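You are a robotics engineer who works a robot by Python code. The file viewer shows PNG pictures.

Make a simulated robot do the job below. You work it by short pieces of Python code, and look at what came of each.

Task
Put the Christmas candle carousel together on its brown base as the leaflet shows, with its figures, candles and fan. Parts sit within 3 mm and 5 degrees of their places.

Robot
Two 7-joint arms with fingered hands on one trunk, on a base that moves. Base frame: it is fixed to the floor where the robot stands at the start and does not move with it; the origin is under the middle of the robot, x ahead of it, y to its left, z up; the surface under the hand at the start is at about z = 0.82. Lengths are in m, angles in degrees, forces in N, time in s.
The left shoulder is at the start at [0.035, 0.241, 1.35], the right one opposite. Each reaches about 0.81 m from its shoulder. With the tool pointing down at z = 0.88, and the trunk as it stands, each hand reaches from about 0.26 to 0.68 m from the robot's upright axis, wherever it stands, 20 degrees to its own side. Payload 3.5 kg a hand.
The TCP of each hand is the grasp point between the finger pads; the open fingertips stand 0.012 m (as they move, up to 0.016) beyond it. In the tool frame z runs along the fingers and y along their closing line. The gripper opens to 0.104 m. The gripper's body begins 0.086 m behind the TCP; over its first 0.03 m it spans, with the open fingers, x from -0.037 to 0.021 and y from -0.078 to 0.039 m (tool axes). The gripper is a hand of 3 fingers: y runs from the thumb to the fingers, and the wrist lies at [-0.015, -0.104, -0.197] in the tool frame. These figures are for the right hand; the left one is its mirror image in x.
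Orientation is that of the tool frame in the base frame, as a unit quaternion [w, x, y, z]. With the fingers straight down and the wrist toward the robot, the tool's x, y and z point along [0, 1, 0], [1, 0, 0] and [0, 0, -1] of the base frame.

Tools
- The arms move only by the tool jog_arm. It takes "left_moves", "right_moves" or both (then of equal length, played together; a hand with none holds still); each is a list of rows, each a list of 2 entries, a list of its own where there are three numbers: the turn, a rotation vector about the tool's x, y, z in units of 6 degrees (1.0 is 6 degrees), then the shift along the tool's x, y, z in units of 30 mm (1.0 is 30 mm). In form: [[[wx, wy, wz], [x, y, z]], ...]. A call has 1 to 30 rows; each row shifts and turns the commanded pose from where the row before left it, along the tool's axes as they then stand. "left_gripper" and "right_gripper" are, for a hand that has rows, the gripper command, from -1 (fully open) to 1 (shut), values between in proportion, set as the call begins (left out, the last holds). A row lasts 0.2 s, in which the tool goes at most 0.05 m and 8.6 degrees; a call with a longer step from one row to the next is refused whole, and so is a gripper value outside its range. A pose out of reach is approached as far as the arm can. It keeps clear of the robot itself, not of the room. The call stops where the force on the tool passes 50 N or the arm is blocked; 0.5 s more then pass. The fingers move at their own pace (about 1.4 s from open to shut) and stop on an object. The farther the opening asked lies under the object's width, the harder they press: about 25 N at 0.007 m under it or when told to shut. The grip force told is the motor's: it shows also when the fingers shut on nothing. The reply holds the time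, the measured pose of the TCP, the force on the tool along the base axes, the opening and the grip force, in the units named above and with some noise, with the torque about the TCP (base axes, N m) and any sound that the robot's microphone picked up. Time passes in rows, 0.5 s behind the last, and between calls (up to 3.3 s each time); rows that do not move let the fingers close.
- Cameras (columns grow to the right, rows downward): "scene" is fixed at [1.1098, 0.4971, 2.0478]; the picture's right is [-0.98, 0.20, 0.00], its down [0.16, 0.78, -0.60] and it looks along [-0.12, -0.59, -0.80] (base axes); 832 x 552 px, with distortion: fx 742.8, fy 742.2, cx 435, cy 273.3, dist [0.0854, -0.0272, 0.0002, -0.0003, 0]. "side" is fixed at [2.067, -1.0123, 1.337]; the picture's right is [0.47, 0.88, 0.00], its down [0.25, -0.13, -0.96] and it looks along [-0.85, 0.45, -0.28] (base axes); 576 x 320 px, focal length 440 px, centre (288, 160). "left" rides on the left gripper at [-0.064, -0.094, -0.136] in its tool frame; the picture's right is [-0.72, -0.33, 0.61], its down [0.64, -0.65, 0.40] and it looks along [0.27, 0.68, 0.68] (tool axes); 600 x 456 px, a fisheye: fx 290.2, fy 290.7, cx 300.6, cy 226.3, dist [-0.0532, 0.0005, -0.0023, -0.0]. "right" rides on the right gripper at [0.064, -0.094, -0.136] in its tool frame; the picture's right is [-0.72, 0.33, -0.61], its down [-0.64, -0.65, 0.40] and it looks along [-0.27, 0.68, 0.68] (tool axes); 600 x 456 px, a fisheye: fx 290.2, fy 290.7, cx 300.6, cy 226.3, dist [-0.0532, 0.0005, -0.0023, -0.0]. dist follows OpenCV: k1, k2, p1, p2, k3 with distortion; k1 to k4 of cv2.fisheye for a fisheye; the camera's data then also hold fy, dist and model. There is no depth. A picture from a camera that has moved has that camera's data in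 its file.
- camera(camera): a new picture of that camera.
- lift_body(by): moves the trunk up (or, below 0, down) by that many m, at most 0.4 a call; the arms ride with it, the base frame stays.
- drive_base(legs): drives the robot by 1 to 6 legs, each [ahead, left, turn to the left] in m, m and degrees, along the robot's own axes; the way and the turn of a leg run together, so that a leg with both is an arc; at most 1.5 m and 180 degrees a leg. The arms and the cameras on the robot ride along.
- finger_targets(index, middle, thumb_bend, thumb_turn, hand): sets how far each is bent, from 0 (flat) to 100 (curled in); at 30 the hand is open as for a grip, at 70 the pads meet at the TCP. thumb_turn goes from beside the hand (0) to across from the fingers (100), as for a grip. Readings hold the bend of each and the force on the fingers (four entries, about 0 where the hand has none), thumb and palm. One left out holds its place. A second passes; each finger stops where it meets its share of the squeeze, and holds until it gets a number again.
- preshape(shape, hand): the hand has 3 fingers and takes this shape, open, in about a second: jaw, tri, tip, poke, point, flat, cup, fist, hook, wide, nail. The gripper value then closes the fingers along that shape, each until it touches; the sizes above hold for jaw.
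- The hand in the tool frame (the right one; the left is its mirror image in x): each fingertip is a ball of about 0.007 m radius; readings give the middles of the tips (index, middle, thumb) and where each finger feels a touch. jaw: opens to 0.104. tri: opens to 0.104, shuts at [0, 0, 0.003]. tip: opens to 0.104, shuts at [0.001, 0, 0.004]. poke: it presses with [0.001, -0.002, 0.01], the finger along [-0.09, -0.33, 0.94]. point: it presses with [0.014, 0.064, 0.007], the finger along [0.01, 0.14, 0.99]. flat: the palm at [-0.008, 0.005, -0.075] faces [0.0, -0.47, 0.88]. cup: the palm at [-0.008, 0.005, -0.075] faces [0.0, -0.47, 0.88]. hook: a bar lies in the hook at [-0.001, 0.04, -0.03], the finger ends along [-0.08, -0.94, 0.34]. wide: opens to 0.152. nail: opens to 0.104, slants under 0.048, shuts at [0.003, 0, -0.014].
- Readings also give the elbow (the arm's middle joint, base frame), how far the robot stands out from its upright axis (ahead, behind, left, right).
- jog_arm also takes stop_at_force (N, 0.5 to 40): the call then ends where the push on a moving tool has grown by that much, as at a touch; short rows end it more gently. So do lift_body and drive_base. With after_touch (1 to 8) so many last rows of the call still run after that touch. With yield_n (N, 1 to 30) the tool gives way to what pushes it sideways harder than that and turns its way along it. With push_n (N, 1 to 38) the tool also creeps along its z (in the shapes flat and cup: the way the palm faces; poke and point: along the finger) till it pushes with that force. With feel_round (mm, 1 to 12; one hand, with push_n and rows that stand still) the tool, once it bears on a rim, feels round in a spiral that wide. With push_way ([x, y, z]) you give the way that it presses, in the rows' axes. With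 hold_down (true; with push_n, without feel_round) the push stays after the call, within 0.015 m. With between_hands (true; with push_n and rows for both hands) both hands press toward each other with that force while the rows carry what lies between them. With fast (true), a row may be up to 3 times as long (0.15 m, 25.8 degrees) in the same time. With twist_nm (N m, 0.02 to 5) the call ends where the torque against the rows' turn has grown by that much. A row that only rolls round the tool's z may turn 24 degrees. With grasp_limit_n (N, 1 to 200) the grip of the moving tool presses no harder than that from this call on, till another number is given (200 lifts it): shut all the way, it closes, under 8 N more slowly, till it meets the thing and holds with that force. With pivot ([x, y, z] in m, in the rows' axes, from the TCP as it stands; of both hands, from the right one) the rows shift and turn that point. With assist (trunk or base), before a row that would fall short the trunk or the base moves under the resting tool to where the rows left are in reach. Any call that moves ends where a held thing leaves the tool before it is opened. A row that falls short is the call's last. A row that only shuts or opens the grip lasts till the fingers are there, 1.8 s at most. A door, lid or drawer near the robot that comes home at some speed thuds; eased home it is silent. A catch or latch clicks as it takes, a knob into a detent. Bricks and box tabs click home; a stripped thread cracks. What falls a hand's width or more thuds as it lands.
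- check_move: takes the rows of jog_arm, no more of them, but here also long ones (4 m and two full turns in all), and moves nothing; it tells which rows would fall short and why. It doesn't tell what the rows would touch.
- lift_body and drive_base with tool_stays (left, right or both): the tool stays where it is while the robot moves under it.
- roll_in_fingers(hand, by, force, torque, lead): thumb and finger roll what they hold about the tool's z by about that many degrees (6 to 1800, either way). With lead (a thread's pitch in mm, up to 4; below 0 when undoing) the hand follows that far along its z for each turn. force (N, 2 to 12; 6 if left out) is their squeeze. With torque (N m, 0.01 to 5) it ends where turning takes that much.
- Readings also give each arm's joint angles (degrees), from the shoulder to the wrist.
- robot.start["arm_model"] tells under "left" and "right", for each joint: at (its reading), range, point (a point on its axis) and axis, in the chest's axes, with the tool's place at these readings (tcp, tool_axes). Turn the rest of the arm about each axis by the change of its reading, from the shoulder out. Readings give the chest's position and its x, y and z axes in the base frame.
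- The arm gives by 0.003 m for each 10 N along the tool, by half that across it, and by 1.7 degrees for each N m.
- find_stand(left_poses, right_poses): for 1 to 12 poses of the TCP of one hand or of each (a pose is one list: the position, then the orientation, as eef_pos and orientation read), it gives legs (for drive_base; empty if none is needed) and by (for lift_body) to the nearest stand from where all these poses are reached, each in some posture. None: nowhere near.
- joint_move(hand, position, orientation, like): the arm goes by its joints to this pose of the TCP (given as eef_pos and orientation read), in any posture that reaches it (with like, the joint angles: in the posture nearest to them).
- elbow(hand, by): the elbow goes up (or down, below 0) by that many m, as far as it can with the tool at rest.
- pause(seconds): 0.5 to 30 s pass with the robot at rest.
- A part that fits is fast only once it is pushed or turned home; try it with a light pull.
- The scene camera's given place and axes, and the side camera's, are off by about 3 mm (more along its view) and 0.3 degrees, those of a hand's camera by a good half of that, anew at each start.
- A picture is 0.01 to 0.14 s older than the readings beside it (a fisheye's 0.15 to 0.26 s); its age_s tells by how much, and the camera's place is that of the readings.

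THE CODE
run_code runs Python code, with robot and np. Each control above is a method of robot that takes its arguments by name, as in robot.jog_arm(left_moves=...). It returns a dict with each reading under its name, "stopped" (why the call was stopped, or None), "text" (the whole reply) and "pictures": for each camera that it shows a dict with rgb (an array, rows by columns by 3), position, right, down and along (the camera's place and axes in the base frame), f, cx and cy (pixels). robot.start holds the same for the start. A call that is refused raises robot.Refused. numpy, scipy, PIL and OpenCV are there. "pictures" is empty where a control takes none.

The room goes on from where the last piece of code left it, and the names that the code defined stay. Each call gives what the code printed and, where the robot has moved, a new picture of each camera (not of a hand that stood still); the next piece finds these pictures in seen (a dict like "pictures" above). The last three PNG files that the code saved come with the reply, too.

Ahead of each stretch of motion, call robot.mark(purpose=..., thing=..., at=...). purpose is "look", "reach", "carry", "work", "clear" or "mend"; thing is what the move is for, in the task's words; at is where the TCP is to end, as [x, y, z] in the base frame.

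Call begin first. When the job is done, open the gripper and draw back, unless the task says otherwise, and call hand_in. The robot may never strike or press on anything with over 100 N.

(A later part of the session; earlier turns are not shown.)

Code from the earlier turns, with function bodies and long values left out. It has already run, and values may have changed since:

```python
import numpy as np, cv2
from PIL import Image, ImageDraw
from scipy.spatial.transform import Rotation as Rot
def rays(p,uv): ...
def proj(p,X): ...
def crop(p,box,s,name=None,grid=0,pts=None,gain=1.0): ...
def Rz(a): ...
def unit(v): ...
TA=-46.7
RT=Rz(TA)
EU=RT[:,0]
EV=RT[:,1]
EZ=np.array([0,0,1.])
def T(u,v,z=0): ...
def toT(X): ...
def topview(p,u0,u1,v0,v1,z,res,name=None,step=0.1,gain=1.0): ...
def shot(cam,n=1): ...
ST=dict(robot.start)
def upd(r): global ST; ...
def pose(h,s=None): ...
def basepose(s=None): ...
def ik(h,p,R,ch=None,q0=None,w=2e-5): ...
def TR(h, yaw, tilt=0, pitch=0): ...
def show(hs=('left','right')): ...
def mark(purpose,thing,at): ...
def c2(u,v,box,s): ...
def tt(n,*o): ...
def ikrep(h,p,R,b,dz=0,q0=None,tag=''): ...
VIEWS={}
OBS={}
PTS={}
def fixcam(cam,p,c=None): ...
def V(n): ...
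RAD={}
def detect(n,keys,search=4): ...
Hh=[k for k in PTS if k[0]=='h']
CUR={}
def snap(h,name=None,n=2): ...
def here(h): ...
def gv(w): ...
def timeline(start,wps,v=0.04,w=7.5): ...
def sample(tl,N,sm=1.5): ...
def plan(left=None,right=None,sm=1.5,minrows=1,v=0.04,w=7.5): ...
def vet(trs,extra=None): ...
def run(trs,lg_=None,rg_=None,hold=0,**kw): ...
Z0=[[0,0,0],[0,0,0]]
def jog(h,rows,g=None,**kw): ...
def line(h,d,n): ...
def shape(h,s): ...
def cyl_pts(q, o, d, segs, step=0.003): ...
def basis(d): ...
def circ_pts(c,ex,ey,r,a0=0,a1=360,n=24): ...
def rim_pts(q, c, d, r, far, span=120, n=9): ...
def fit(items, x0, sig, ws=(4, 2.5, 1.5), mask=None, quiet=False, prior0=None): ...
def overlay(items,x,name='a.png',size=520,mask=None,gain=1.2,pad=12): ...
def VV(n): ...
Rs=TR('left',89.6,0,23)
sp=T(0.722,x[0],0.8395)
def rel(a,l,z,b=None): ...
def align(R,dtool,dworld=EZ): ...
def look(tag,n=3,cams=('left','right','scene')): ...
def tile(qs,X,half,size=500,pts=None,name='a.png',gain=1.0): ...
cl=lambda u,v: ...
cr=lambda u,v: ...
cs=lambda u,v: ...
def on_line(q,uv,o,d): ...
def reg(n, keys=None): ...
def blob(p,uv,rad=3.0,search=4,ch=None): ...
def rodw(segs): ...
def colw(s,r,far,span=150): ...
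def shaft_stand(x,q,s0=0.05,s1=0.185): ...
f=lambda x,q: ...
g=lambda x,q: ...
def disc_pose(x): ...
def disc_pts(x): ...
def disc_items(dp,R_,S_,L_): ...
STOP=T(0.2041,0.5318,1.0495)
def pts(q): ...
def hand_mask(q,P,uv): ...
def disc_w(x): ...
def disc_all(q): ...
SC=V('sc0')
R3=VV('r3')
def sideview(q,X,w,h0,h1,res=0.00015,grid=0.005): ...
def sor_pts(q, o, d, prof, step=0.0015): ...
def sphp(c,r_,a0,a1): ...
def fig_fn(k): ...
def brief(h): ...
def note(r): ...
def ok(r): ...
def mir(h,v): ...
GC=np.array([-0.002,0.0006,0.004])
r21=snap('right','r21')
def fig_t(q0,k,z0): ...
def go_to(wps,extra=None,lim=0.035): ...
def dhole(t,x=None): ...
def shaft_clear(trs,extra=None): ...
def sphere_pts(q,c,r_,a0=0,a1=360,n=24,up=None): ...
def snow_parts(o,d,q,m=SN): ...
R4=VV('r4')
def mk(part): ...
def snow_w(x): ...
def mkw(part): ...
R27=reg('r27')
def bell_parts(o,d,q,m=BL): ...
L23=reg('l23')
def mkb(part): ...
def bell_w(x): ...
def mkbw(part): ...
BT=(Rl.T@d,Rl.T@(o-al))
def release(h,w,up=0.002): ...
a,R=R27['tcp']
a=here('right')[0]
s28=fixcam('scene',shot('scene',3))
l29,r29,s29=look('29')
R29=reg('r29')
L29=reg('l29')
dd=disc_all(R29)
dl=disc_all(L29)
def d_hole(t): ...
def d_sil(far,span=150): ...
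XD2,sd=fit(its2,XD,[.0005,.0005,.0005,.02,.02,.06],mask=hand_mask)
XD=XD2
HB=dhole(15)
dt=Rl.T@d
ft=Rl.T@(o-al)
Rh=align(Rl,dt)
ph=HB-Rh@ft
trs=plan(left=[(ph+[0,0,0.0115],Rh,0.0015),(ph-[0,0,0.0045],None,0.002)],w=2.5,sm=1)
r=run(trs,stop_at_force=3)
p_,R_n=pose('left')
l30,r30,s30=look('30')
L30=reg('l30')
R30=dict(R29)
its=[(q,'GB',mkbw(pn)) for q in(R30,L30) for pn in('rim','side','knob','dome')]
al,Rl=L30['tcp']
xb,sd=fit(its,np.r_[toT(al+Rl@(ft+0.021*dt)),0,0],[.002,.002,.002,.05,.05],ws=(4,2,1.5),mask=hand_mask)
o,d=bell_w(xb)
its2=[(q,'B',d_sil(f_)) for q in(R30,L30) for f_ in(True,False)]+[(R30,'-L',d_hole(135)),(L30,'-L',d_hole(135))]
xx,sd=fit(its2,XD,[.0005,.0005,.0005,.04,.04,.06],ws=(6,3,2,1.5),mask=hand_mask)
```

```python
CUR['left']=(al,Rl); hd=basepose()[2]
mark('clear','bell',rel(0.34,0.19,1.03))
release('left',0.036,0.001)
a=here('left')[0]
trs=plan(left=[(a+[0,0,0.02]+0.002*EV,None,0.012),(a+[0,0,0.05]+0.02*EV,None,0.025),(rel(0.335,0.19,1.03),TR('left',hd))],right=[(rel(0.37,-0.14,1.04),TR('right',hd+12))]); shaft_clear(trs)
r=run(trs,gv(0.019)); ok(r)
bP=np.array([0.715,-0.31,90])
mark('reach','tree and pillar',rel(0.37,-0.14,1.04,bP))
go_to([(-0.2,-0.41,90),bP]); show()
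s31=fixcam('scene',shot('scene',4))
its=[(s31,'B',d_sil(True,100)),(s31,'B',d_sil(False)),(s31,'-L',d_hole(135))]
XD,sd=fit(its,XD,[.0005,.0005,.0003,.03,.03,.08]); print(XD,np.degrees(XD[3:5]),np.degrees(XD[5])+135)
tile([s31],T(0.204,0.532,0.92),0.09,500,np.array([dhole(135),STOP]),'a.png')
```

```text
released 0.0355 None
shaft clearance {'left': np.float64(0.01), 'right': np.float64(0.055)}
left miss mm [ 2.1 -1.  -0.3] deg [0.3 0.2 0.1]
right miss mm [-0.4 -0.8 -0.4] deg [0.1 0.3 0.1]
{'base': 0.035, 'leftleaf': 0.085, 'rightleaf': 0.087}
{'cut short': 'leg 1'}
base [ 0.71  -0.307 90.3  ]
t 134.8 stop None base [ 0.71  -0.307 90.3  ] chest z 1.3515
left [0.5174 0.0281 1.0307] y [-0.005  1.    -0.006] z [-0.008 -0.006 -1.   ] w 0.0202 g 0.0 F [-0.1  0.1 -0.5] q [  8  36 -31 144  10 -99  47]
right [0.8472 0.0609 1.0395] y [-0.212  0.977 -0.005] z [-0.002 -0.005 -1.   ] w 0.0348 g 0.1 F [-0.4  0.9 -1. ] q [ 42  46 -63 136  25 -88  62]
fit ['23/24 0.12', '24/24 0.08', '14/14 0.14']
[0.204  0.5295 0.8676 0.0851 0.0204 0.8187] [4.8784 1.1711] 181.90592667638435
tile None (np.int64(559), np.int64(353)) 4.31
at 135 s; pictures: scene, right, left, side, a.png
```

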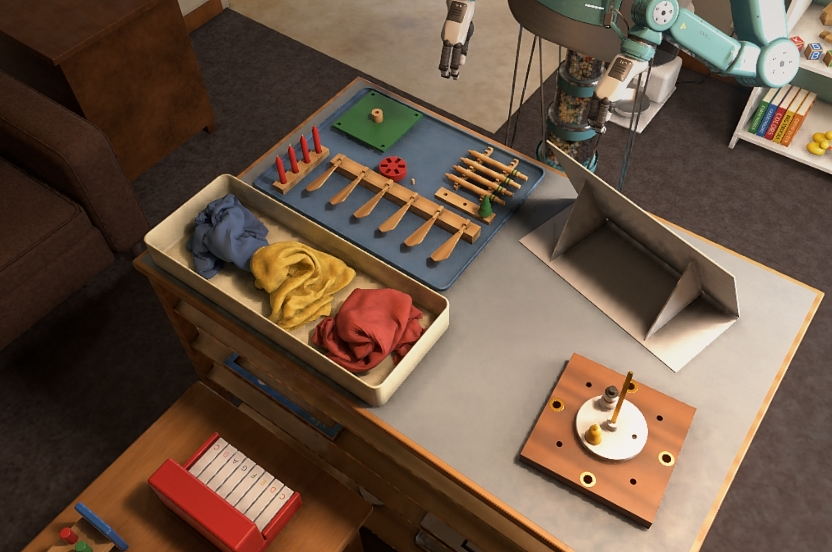

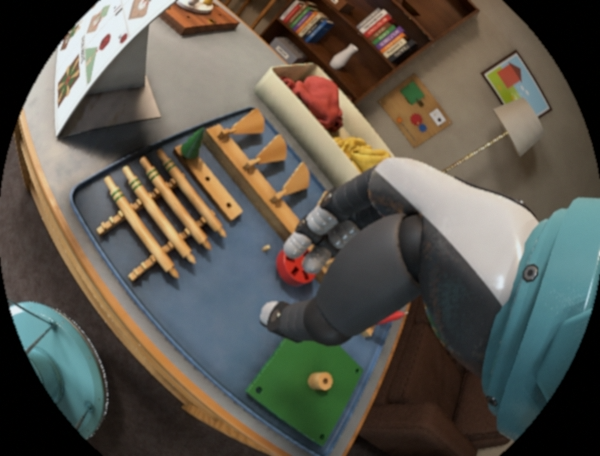

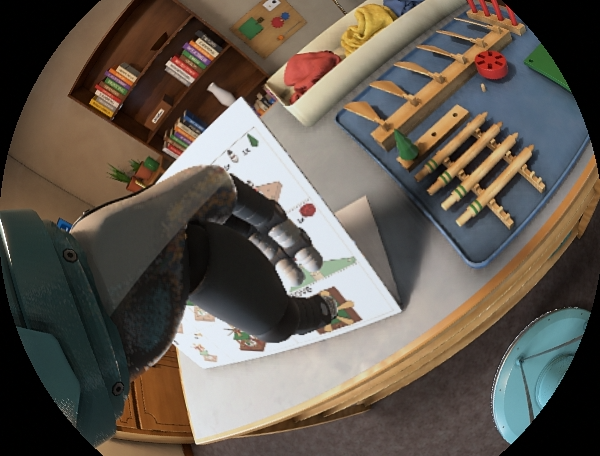

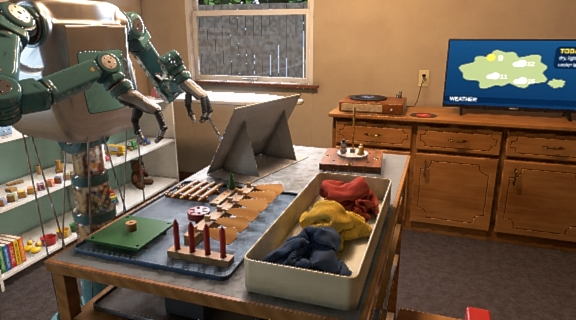

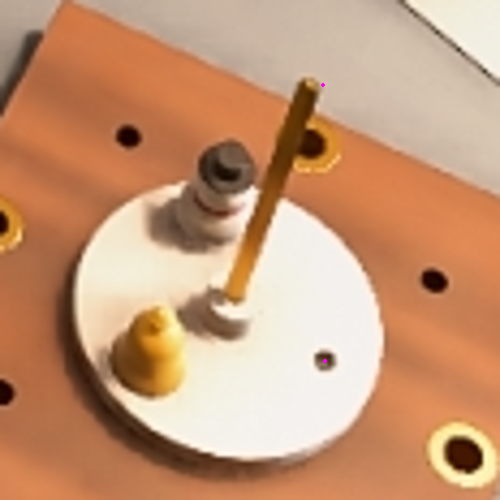

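```python
print(detect('r21',Hh,6)); VIEWS['r21']['sp']=0.001; VIEWS['l23']['sp']=0.001
for n in('l25','r25'): VIEWS.pop(n,None); OBS.pop(n,None)
R21=reg('r21') if OBS['r21'] else VV('r21')
TRE=dict(s1=0.008,r1=0.0155,s2=0.029,r2=0.0118,s3=0.045,r3=0.008,st=0.0645,k=0.34)
def tree_parts(o,d,q,m=TRE):
    k=m['k']
    return dict(rim=rim_pts(q,o+m['s1']*d,d,m['r1'],False,170,16),t1=sor_pts(q,o,d,[[(m['s1']+0.001,m['r1']-0.001*k),(m['s1']+0.0111,m['r1']-0.0111*k)]],0.002),
      t2=sor_pts(q,o,d,[[(m['s2']+0.001,m['r2']-0.001*k),(m['s2']+0.0091,m['r2']-0.0091*k)]],0.002),t3=sor_pts(q,o,d,[[(m['st']-0.016,0.016*m['r3']/(m['st']-m['s3'])),(m['st']-0.0039,0.0039*m['r3']/(m['st']-m['s3']))]],0.002))
def mkt(part):
    def fn(x,q): return tree_parts(T(x[0],x[1],0.8355),EZ,q,dict(zip(TRE,x[2:])))[part]
    return fn
its=[(q,'green',mkt(pn)) for q in(R21,L23,V('l1'),V('l2'),R3) for pn in('rim','t1','t2','t3')]
x,sd=fit(its,[0.6587,0.2236]+list(TRE.values()),[.002,.002,.002,.001,.002,.001,.001,.001,.002,.04],mask=hand_mask,quiet=True); print(x); TRE.update(dict(zip(TRE,x[2:]))); XTREE=x[:2]
overlay(its,x,'a.png',300,hand_mask)
def pil_body(x,q): return cyl_pts(q,T(0.72,x[0],x[1]),unit(EU+x[2]*EV),[(-0.04,-0.036,x[3],x[3]),(-0.024,0.028,x[3],x[3]),(0.044,0.058,x[3],x[3])],0.003)
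PIL=[]
for v0 in(0.086,0.117,0.148,0.179):
    x,sd=fit([(q,'RB',pil_body) for q in(V('l2'),V('r2'),R3,R4,R21,L23,SC)],[v0,0.843,0,0.008],[.002,.002,.01,.001],mask=hand_mask,quiet=True); print(x); PIL.append(x)
A=np.hstack([np.array(topview(q,0.625,0.805,0.13,0.20,0.843,0.00018,None,0.01)) for q in(R21,)]+[]); B_=np.array(topview(L23,0.625,0.805,0.13,0.20,0.843,0.00018,None,0.01)); Image.fromarray(np.vstack([A,B_])).save('b.png')
```

```text
['h90', 'h30', 'h330', 'h270', 'h210', 'h150']
reg r21 [0.1 1.3 0.3] [-0.02  0.02 -0.04] res 1.9
[0.6597 0.2228 0.0077 0.0144 0.0279 0.0105 0.0447 0.007  0.0647 0.3341]
[ 0.0856  0.8434 -0.0152  0.0069]
[ 0.1164  0.8438 -0.0089  0.007 ]
[ 0.1474  0.8438 -0.0049  0.007 ]
[ 0.178   0.8442 -0.0047  0.0068]
at 135 s; pictures: a.png, b.png
```

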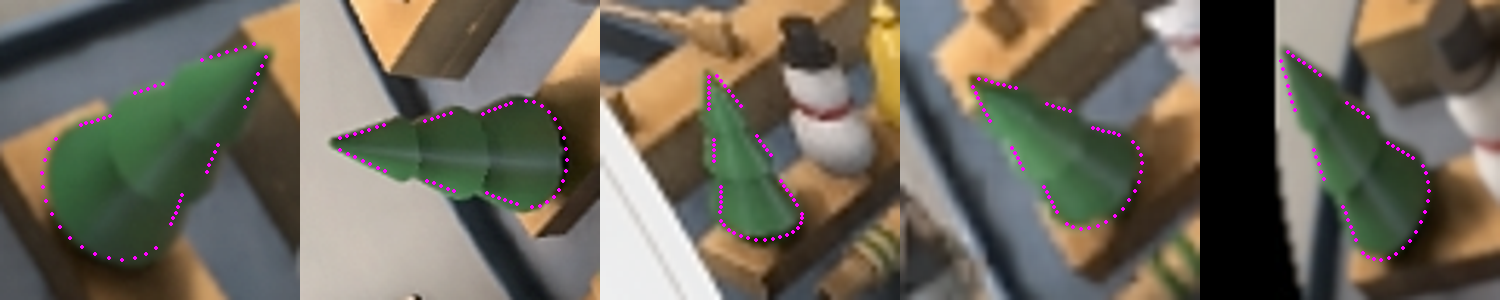

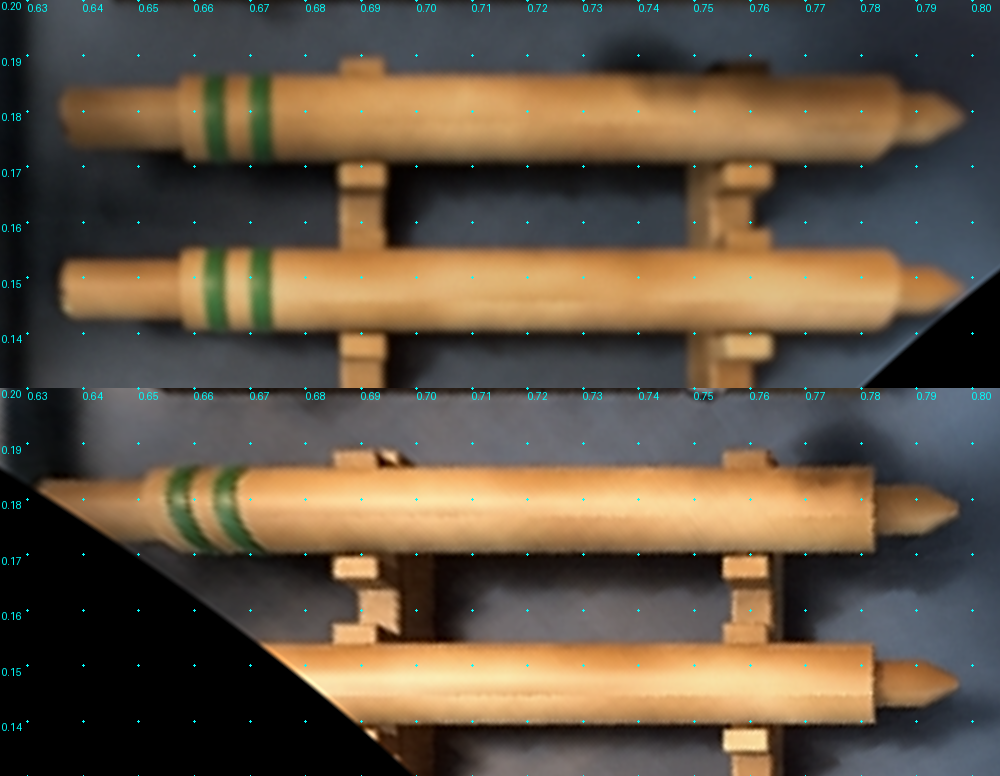

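```python
snap('right',None,1); snap('left',None,1)
Rg=TR('right',106); gp=T(0.6592,0.2232,0.8695)-Rg@GC
trs=plan(right=[(gp+[0,0,0.075],Rg),(gp+[0,0,0.03],None,0.025),(gp,None,0.012)])
vet(trs)
mark('reach','tree',gp)
r=run(trs,None,gv(0.028),hold=1); ok(r); brief('right')
r32=snap('right',None)
r=jog('right',[Z0],gv(0.009)); brief('right'); ok(r)
r33=snap('right',None)
A=np.hstack([np.array(crop(q,(220,220,350,350),4,None,0,None,1.3)) for q in(r32,r33)]); Image.fromarray(A).save('a.png')
```

```text
right rows 13 ik err 0.0000 margin 7 j4 end q [ 49  -3 -73  52  16 -50  52]
{'rleaf': 0.064, 'rtable': 0.043, 'hands': 0.07}
every row is in reach
right fingertips at the last pose, as now bent (base frame): [[0.792, -0.52, 0.87], [0.807, -0.528, 0.87], [0.773, -0.565, 0.871]]
right miss mm [ 0.8 -1.3  0.1] deg [ 0.2 -0.  -0. ]
right w 0.0273 g 0.0 ff [0.0, 0.0, 0.1, 0.0, 0.1, 0.0] tips [[0.0062, 0.0212, 0.0036], [-0.0108, 0.0208, 0.0049], [-0.0001, -0.0221, 0.0032]] touch None F [-0.6 -0.   0.2]
right w 0.0132 g 17.1 ff [11.0, 9.9, 0.1, 0.1, 14.5, 0.0] tips [[0.0059, 0.0086, 0.0027], [-0.0112, 0.0139, 0.0033], [0.0011, -0.0104, 0.0014]] touch [[0.0033, 0.0087, 0.0072], [-0.0081, 0.0107, 0.0063], [-0.001, -0.0069, 0.0024]] F [-0.3 -0.3  0.8]
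at 139 s; pictures: scene, right, side, a.png
```

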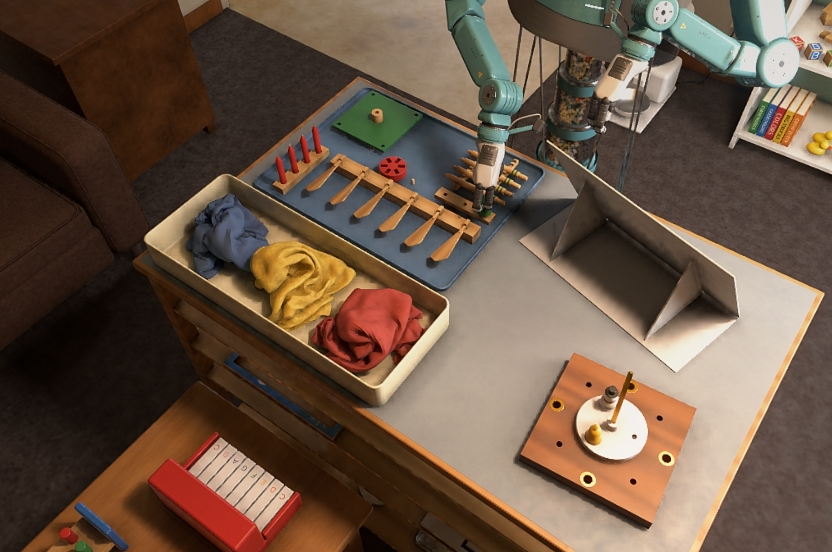

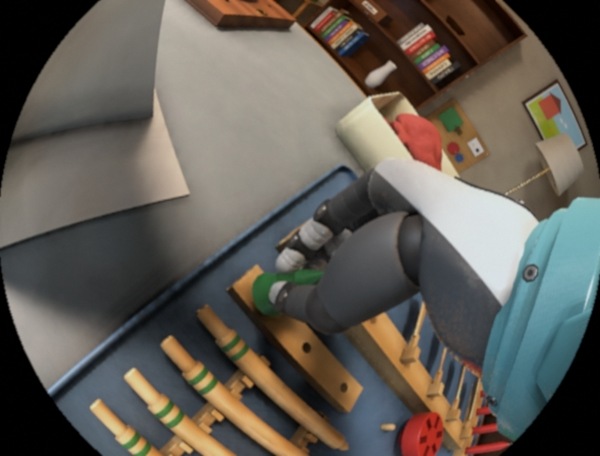

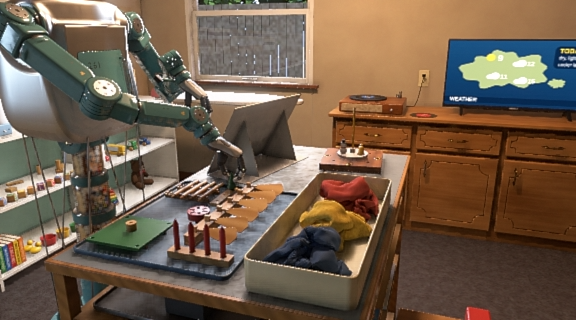

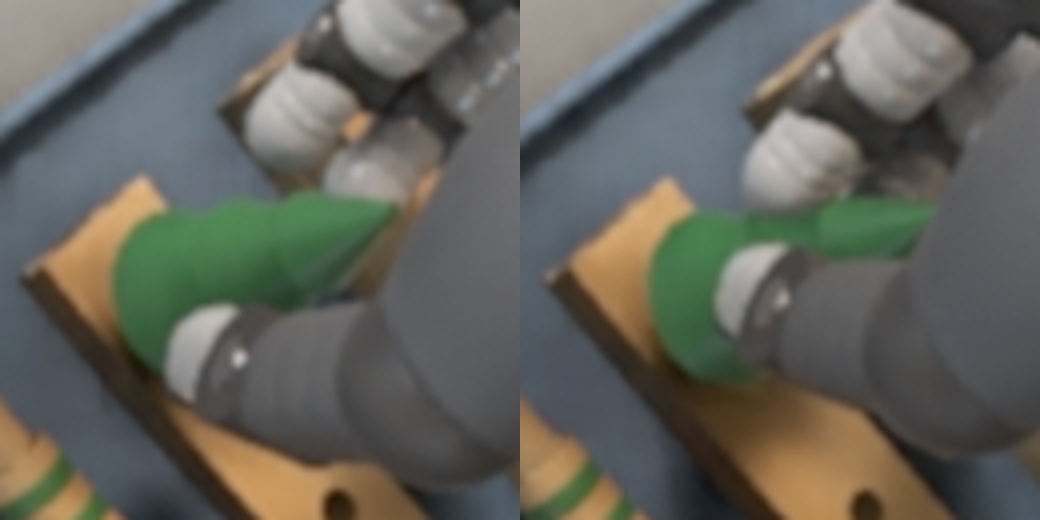

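```python
a,R=here('right')
trs=plan(right=[(a+[0,0,0.018],None,0.008),(a+[0,0,0.06]+0.01*EU,None,0.025),(a+[0,0,0.11]+0.08*EU-0.04*EV,R),(rel(0.42,-0.18,1.04),TR('right',32))])
vet(trs)
mark('carry','tree',trs['right'][-1][0])
r=run(trs); ok(r); brief('right')
Rs=TR('left',89.4,0,26); sp=T(0.725,0.0856,0.8436); PG=np.array([0.002,0.0003,0.0035])
gp=sp-Rs@PG
trs=plan(left=[(gp-0.07*Rs[:,2],Rs),(gp-0.018*Rs[:,2],None,0.02)])
vet(trs)
mark('reach','pillar',gp)
r=run(trs,gv(0.0172),hold=1); ok(r)
l34=snap('left',None,2); r34=snap('right',None,2); al,Rl=l34['tcp']
x,sd=fit([(l34,'RB',pil_body)],PIL[0],[.001,.0005,.004,.0002],mask=hand_mask); print(x,x-PIL[0])
trs=plan(left=[(T(0.725,x[0],x[1])-Rs@PG,Rs,0.005)],sm=1)
r=run(trs,stop_at_force=3); brief('left'); ok(r)
r=jog('left',[Z0],gv(0.0068)); brief('left')
l35=snap('left',None,2)
A=np.hstack([np.array(crop(q,b,3,None,0,None,1.2)) for q,b in((l34,(230,190,410,370)),(l35,(230,190,410,370)),(r34,(200,200,380,380)))]); Image.fromarray(A).save('a.png')
```

```text
right rows 18 ik err 0.0000 margin 0 j6 end q [  74   31  -91  114   47 -115  137]
{'rleaf': 0.063, 'rtable': 0.044, 'hands': 0.077}
every row is in reach
right fingertips at the last pose, as now bent (base frame): [[0.877, -0.782, 1.036], [0.878, -0.8, 1.036], [0.857, -0.782, 1.038]]
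right miss mm [-226.4  107.8 -129.8] deg [-0.  0. 74.]
STOPPED stopped in row 6 (right hand): the held thing left the tool; the commanded pose is now the
Traceback (most recent call last):
  File "code68", line 6, in <module>
    r=run(trs); ok(r); brief('right')
                ~~^^^
  File "code53", line 13, in ok
    def ok(r): assert not r['stopped'], 'stopped'
                      ^^^^^^^^^^^^^^^^
AssertionError: stopped
at 140 s; pictures: scene, right, side
```

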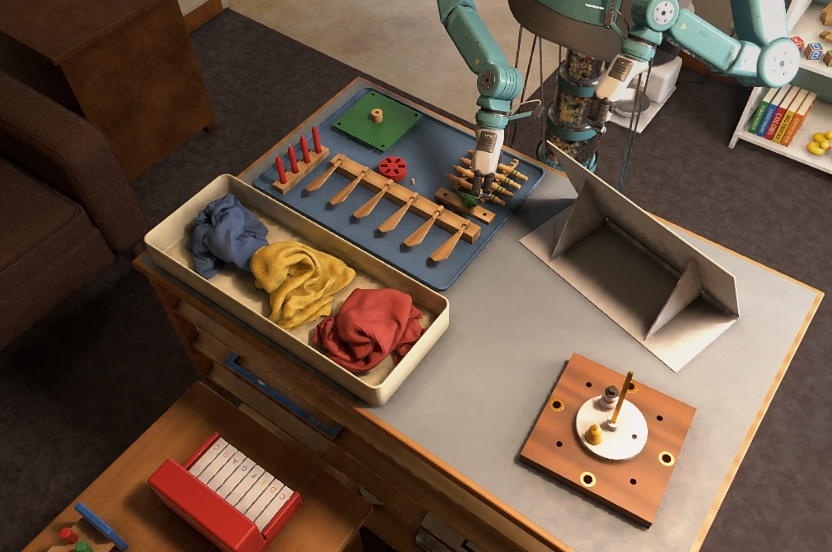

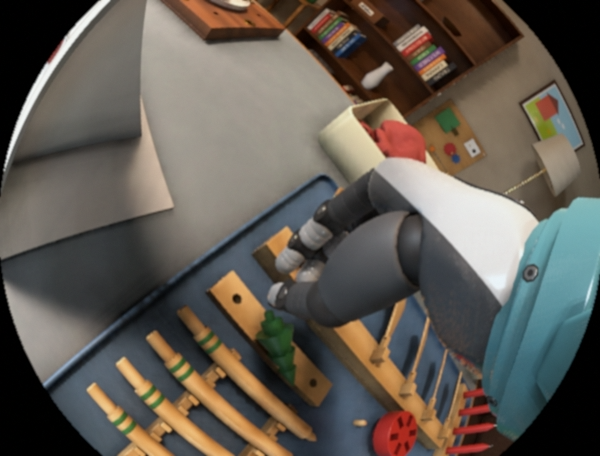

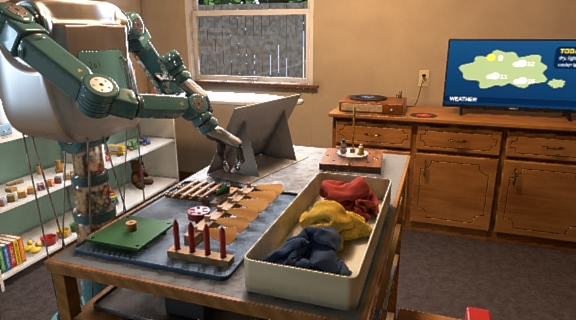

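```python
r36=snap('right',None,3); l36=snap('left',None,3); s36=fixcam('scene',shot('scene',3)); show(['right']); brief('right')
tile([r36,l36,s36],T(0.71,0.215,0.845),0.07,600,None,'a.png',1.3)
```

```text
t 140.5 stop stopped in row 6 (right hand): the held thing left the tool; the commanded pose is now the measured one base [ 0.711 -0.307 90.3  ] chest z 1.3498
right [0.662  0.2218 0.9102] y [-0.275  0.961  0.   ] z [ 0.  0. -1.] w 0.0072 g 0.0 F [-0.5  0.8 -0.1] q [ 54   1 -77  62  21 -57  55]
right w 0.0072 g 0.0 ff [0.1, 0.1, 0.0, 0.1, 0.0, 0.0] tips [[0.0057, 0.0117, 0.0036], [-0.011, 0.0123, 0.0041], [-0.0008, -0.0125, 0.0028]] touch None F [-0.5  0.8 -0.1]
tile None (np.int64(197), np.int64(272)) 3.846
tile None (np.int64(392), np.int64(91)) 7.143
tile None (np.int64(436), np.int64(168)) 9.677
at 140 s; pictures: a.png
```

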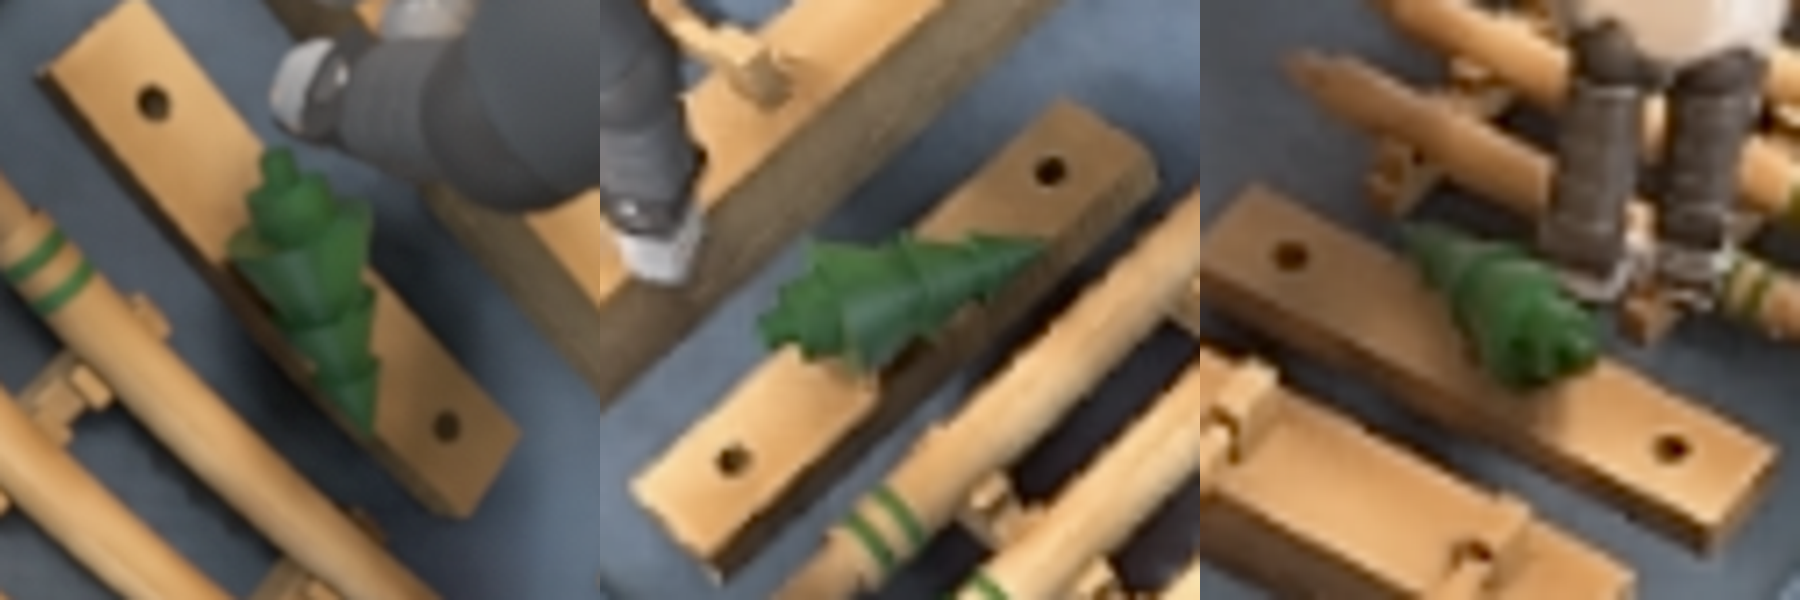

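```python
mark('mend','tree',here('right')[0])
r=upd(robot.pause(seconds=1.5)); note(r)
r37,l37,s37=look('37',3,('right','left','scene'))
tile([r37,l37,s37],T(0.71,0.215,0.845),0.07,600,None,'a.png',1.3)
```

```text
tile r37 (np.int64(196), np.int64(271)) 3.846
tile l37 (np.int64(392), np.int64(92)) 7.143
tile s37 (np.int64(436), np.int64(168)) 9.677
at 142 s; pictures: scene, side, a.png
```

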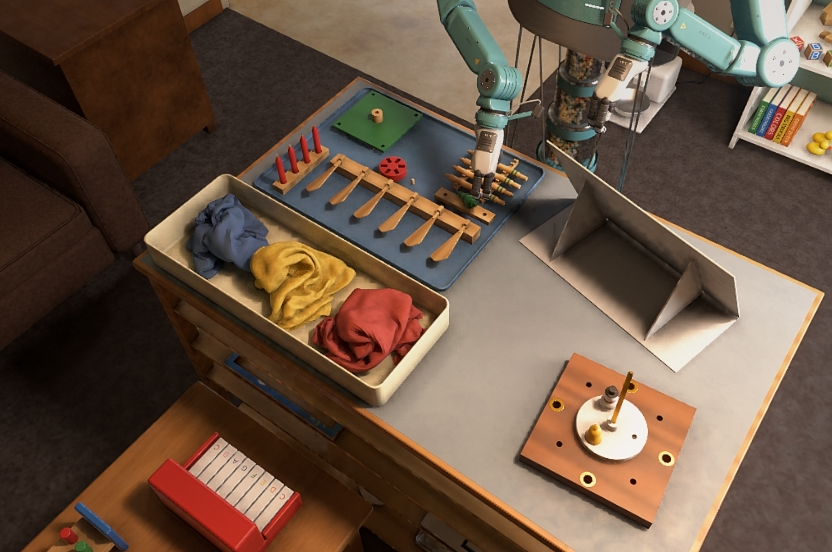

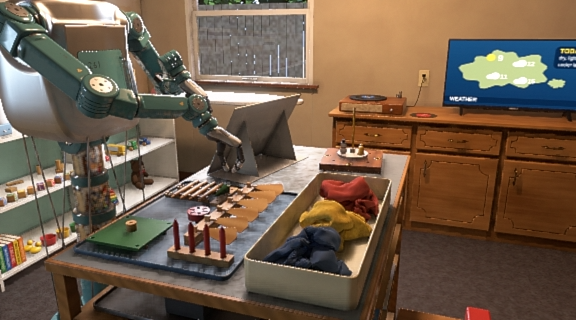

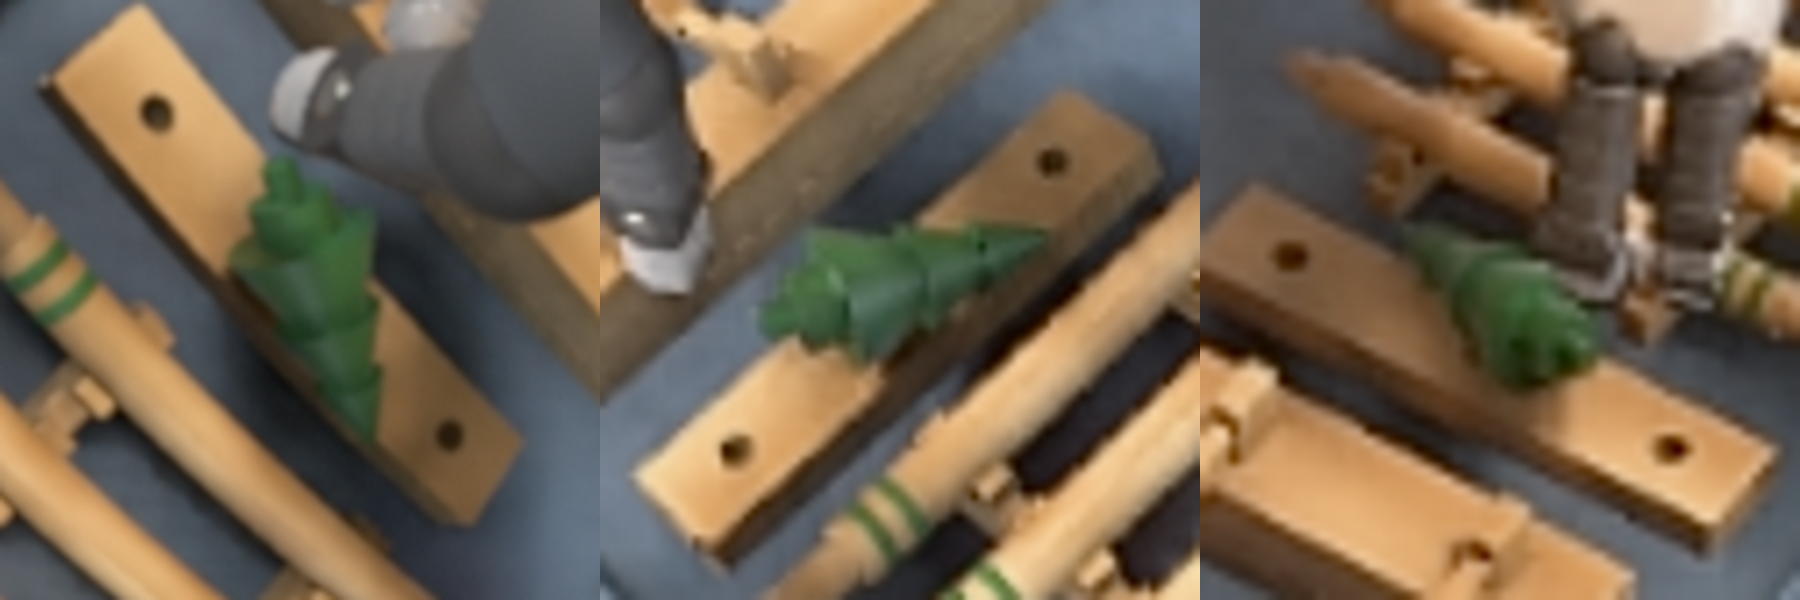

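```python
PTS['f1']=T(0.6592,0.2232,0.8355); PTS['f3']=T(0.7631,0.2239,0.8355); RAD['f1']=RAD['f3']=0.0036
print(detect('r37',['f1','f3'],5),detect('l37',['f1','f3','r135','r0']+Hh,4))
OBS['sc37']={}; VIEWS['sc37']=dict(cam='scene',p=shot('scene',4),tcp=None); print(detect('sc37',['f1','f3'],2))
for k in('f1','f3'): tt(k,*[(V(n),OBS[n][k]) for n in('r37','l37','sc37')])
for n in('r37','l37'): print({k:(OBS[n][k]-proj(V(n),PTS[k])).round(1).tolist() for k in OBS[n]})
L37=reg('l37',[k for k in OBS['l37'] if k[0]!='f']); R37=reg('r37')
cR=lambda u,v:c2(u,v,(196,271),3.846); cL=lambda u,v:c2(u-600,v,(392,92),7.143); cS=lambda u,v:c2(u-1200,v,(436,168),9.677)
tip=tt('tip',(R37,cR(373,442)),(L37,cL(1052,234)),(s37,cS(1402,228))); peg=tt('peg',(R37,cR(280,166)),(L37,cL(769,322)),(s37,cS(1577,348)))
d=unit(tip-peg); print(np.linalg.norm(tip-peg),d@RT)
def lie(x): dd=RT@np.array([np.cos(x[3])*np.cos(x[4]),np.sin(x[3])*np.cos(x[4]),np.sin(x[4])]); return T(*x[:3])-0.022*dd,dd
def mkl(part):
    def fn(x,q):
        o,dd=lie(x)
        if part=='peg': return cyl_pts(q,o,dd,[(-0.006,-0.002,.003,.003)],0.001)
        return tree_parts(o,dd,q)[part]
    return fn
dT=d@RT; x0=np.r_[toT(tip-0.0427*d),np.arctan2(dT[1],dT[0]),np.arcsin(dT[2])]
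its=[(q,'GR',mkl(pn)) for q in(R37,L37,s37) for pn in('t1','t2','t3')]
XL,sd=fit(its,x0,[.001,.001,.001,.04,.04],ws=(2,1.5)); print(x0,XL,np.degrees(XL[3:]))
overlay(its+[(q,'GR',mkl('peg')) for q in(R37,L37)],XL,'a.png',400)
def tree_w(x): dd=unit(EZ+x[3]*EU+x[4]*EV); return T(*x[:3])-0.022*dd,dd
def mktw(part):
    def fn(x,q): return tree_parts(*tree_w(x),q)[part]
    return fn
x,sd=fit([(r32,'GR',mktw(pn)) for pn in('rim','t1','t2','t3')],[0.6592,0.2232,0.8575,0,0],[.003,.003,.0005,.003,.003],mask=hand_mask); a,R=r32['tcp']; print('tree in the tool frame before the grip',R.T@(T(*x[:3])-a))
x,sd=fit([(r21,ch,mkw(pn)) for pn,ch in(('body','B'),('brimn','-L'),('hat','-L'))],[0.7108,0.2246,0.8479,0,0],[.003,.003,.0005,.003,.003],mask=hand_mask); a,R=r21['tcp']; print('snowman',R.T@(T(*x[:3])-a))
```

```text
['f1', 'f3'] ['f1', 'f3', 'r135', 'h90', 'h30', 'h330', 'h270', 'h210', 'h150']
['f1', 'f3']
f1 [0.6607 0.223  0.836 ] [[-0.1, -0.2], [0.0, 0.1], [-0.1, -0.1]]
f3 [0.765  0.2232 0.8357] [[-0.2, -0.3], [-0.0, 0.2], [-0.2, -0.2]]
{'f1': [1.3, 1.7], 'f3': [1.2, 2.1]}
{'f1': [0.6, -0.9], 'f3': [1.0, -0.8], 'r135': [1.1, -0.3], 'h90': [0.4, -0.6], 'h30': [0.9, -1.4], 'h330': [1.3, -0.6], 'h270': [0.5, -0.7], 'h210': [1.1, -0.5], 'h150': [0.8, -0.4]}
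reg l37 [-0.8  0.7 -0.6] [ 0.01  0.07 -0.11] res 0.78
reg r37 [-1.6  0.7 -0.9] [-0.01  0.01 -0.06] res 0.36
tip [0.7451 0.2057 0.8406] [[0.6, 0.8], [-0.1, -0.1], [0.2, 0.3]]
peg [0.6822 0.2265 0.8566] [[1.5, 1.4], [0.1, -0.6], [0.9, 0.7]]
0.0681997363517632 [ 0.9226 -0.3055 -0.2354]
fit ['10/12 0.42', '10/10 0.19', '14/14 0.31', '11/12 0.22', '10/10 0.09', '14/14 0.20', '10/12 0.34', '9/10 0.14', '8/14 0.30']
[ 0.7057  0.2187  0.8506 -0.3198 -0.2377] [ 0.7091  0.218   0.8478 -0.3092 -0.2257] [-17.7145 -12.9311]
fit ['10/16 0.30', '5/12 0.32', '5/10 0.20', '5/14 0.09']
tree in the tool frame before the grip [-0.0015 -0.0014  0.0156]
fit ['13/22 0.22', '7/14 0.16', '1/16 0.59']
snowman [-0.0033  0.0009  0.0212]
at 142 s; pictures: a.png
```

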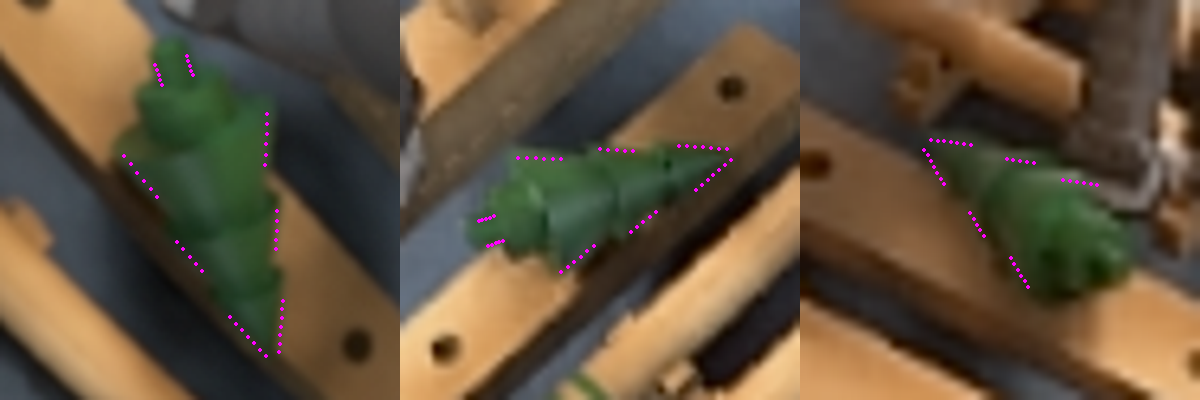

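```python
PTS['f1']=T(0.6605,0.2230,0.8358); PTS['f3']=T(0.7648,0.2232,0.8357)
L37=reg('l37',[k for k in OBS['l37']]); R37=reg('r37')
tip=tt('tip',(R37,cR(373,442)),(L37,cL(1052,234)),(s37,cS(1402,228))); peg=tt('peg',(R37,cR(280,166)),(L37,cL(769,322)),(s37,cS(1577,348)))
d=unit(tip-peg); print(np.linalg.norm(tip-peg),d@RT)
def onax(q,uv1,uv2):
    X1=on_line(q,(np.array(uv1)+uv2)/2,peg,d); r_=np.linalg.norm(rays(q,uv1)[0]-rays(q,uv2)[0])/2*np.linalg.norm(X1[0]-q['position']); return round(X1[1],4),round(r_,4),X1[2]
print('rim1',onax(R37,cR(229,258),cR(378,212)),onax(L37,cL(808,228),cL(868,368)))
print('rim2',onax(R37,cR(282,335),cR(381,297)),onax(L37,cL(903,226),cL(937,329)))
print('rim3',onax(R37,cR(318,392),cR(385,368)),onax(L37,cL(975,223),cL(993,288)))
print('drum',onax(R37,cR(251,210),cR(330,192)))
ex,ey=basis(d)
pts=np.vstack([circ_pts(peg+s*d,ex,ey,r_,n=20)[0] for s,r_ in((0.0,0.003),(0.007,0.0088),(0.015,0.0155),(0.034,0.0118),(0.051,0.008))])
tile([R37,L37],peg+0.033*d,0.042,500,pts,'a.png',1.3)
```

```text
reg l37 [ 0.4  0.9 -1.4] [ 0.03  0.06 -0.18] res 0.8
reg r37 [-0.3  0.2 -0.3] [-0.01  0.01 -0.01] res 0.06
tip [0.7459 0.2053 0.8406] [[-0.1, 0.2], [-0.1, -0.1], [0.0, 0.1]]
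peg [0.683  0.2262 0.8564] [[0.8, 0.9], [0.1, -0.6], [0.7, 0.5]]
0.06812064901818307 [ 0.9228 -0.307  -0.2329]
rim1 (np.float64(0.0148), np.float64(0.016), array([-0.,  0.])) (np.float64(0.0158), np.float64(0.0157), array([-0.1, -0.2]))
rim2 (np.float64(0.0343), np.float64(0.0112), array([-0.4,  0.1])) (np.float64(0.035), np.float64(0.0113), array([-0.3, -0.7]))
rim3 (np.float64(0.0507), np.float64(0.0077), array([-0.1,  0. ])) (np.float64(0.0509), np.float64(0.0071), array([-0.1, -0.3]))
drum (np.float64(0.0069), np.float64(0.0082), array([ 0.6, -0.2]))
tile r37 (np.int64(233), np.int64(303)) 5.208
tile l37 (np.int64(410), np.int64(105)) 10.0
at 142 s; pictures: a.png
```

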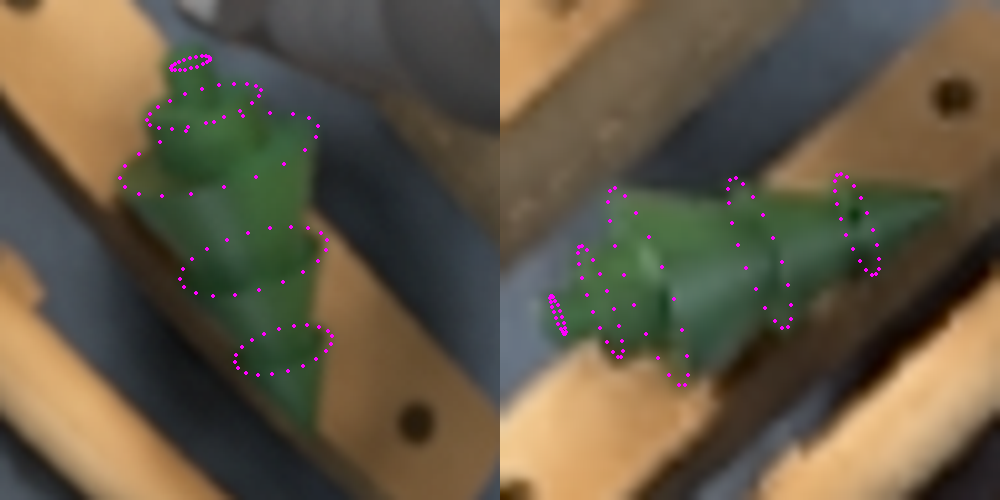

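```python
TP=np.array([0.0004,-0.0004,0.0035]); tc=peg+0.0285*d; dT=d@RT; yawt=np.degrees(np.arctan2(dT[1],dT[0]))+90
Rt=TR('right',yawt,50); dtt=Rt.T@d; print(toT(tc),yawt,dtt)
q=ikrep('right',tc-Rt@TP,Rt,basepose(),tag='pick')
def upright(h,dtool,yaw):
    # tool y level along yaw, dtool upright
    y=Rz(TA+yaw)[:,0]; dtool=unit(dtool); yt=unit(np.array([0,1.,0])-dtool[1]*dtool)
    return np.array([EZ,y,np.cross(EZ,y)]).T@np.array([dtool,yt,np.cross(dtool,yt)])
for yw in(50,70,90):
    Rc=upright('right',dtt,90+yw); trs=plan(right=[(tc+[0,0,0.05],Rt),(rel(0.43,-0.13,1.04),Rc)]); CUR['right']=R37['tcp']
    tl=sample(timeline((tc-Rt@TP,Rt),[(tc+[0,0,0.05],Rt),(rel(0.43,-0.13,1.04),Rc)]),24); qq=q.copy(); em=0
    for p,R in tl: qq,e=ik('right',p,R,None,qq); em=max(em,e)
    print(yw,'carry',round(em,4),qq.round(),end=' | ')
    ikrep('right',T(0.164,0.529,0.892),upright('right',dtt,yw),np.array([-0.29,0.58,0]),0,qq,'place')
```

```text
[0.7093 0.2175 0.8498] 71.59579804054468 [-0.8035  0.     -0.5953]
pick right err 0.0000 [ 18   4 -34  63   6 -16  70] margin 27(j2)
50 carry 0.0 [ 34.  33. -71. 128. -17. -86.   6.] | place right err 0.0000 [ 30  15 -79  89 -32 -68  22] margin 38(j2)
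70 carry 0.0 [ 37.  47. -72. 131.  -7. -61.   1.] | place right err 0.0000 [ 29  25 -77  96 -29 -47  12] margin 48(j2)
90 carry 0.0 [ 51.  59. -84. 128.   4. -33.  -5.] | place right err 0.0000 [ 33  33 -78  95 -17 -23  -2] margin 49(j4)
at 142 s; pictures: none, as the robot has not moved
```

```python
gp=tc-Rt@TP
mark('mend','tree',gp)
shape('right','tip'); CUR['right']=R37['tcp']
a,R=here('right')
trs=plan(right=[((a+gp-0.06*Rt[:,2])/2+[0,0,0.025],Rot.from_matrix([R,Rt]).mean().as_matrix()),(gp-0.055*Rt[:,2],Rt),(gp-0.03*Rt[:,2],None,0.015)]); vet(trs)
r=run(trs,None,gv(0.034),hold=1); ok(r)
r38=snap('right','r38'); VIEWS['r38']['tips']=r38['tips']; print(detect('r38',['f1'],5)); R38=reg('r38'); CUR['right']=R38['tcp']
trs=plan(right=[(gp,Rt,0.008)],sm=1)
r=run(trs,stop_at_force=2.5,hold=1); brief('right')
r39=snap('right','r39'); VIEWS['r39']['tips']=r39['tips']; l39=snap('left',None)
tile([R38,r39,l39],tc,0.045,500,pts,'a.png',1.3)
```

```text
[[-0.0002, 0.0561, 0.0031], [-0.0096, -0.0053, -0.0436], [-0.0006, -0.0586, 0.0026]] [32.0, 92.0, 35.0, 99.0]
right rows 12 ik err 0.0000 margin 24 j2 end q [ 21  14 -46  72  -2 -20  93]
{'rleaf': 0.073, 'rtable': 0.033, 'hands': 0.079}
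every row is in reach
right fingertips at the last pose, as now bent (base frame): [[0.876, -0.582, 0.868], [0.842, -0.647, 0.894], [0.775, -0.632, 0.87]]
right miss mm [ 0.5 -1.2 -1.2] deg [-0.1  0.1 -0. ]
['f1']
reg r38 [0.4 1.2 0.6] [-0.02  0.01  0.01] res 0.09
right miss mm [-1.  -0.5 -0.5] deg [ 0.   0.1 -0.1]
right w 0.0339 g 0.1 ff [0.0, 0.1, 0.0, 0.0, 0.0, 0.0] tips [[-0.0005, 0.0236, 0.0039], [-0.0092, -0.0042, -0.0463], [-0.0004, -0.0251, 0.0035]] touch None F [-0.   0.6  0.1]
tile r38 (np.int64(198), np.int64(228)) 3.968
tile None (np.int64(219), np.int64(209)) 3.521
tile None (np.int64(405), np.int64(104)) 9.259
at 148 s; pictures: scene, right, side, a.png
```

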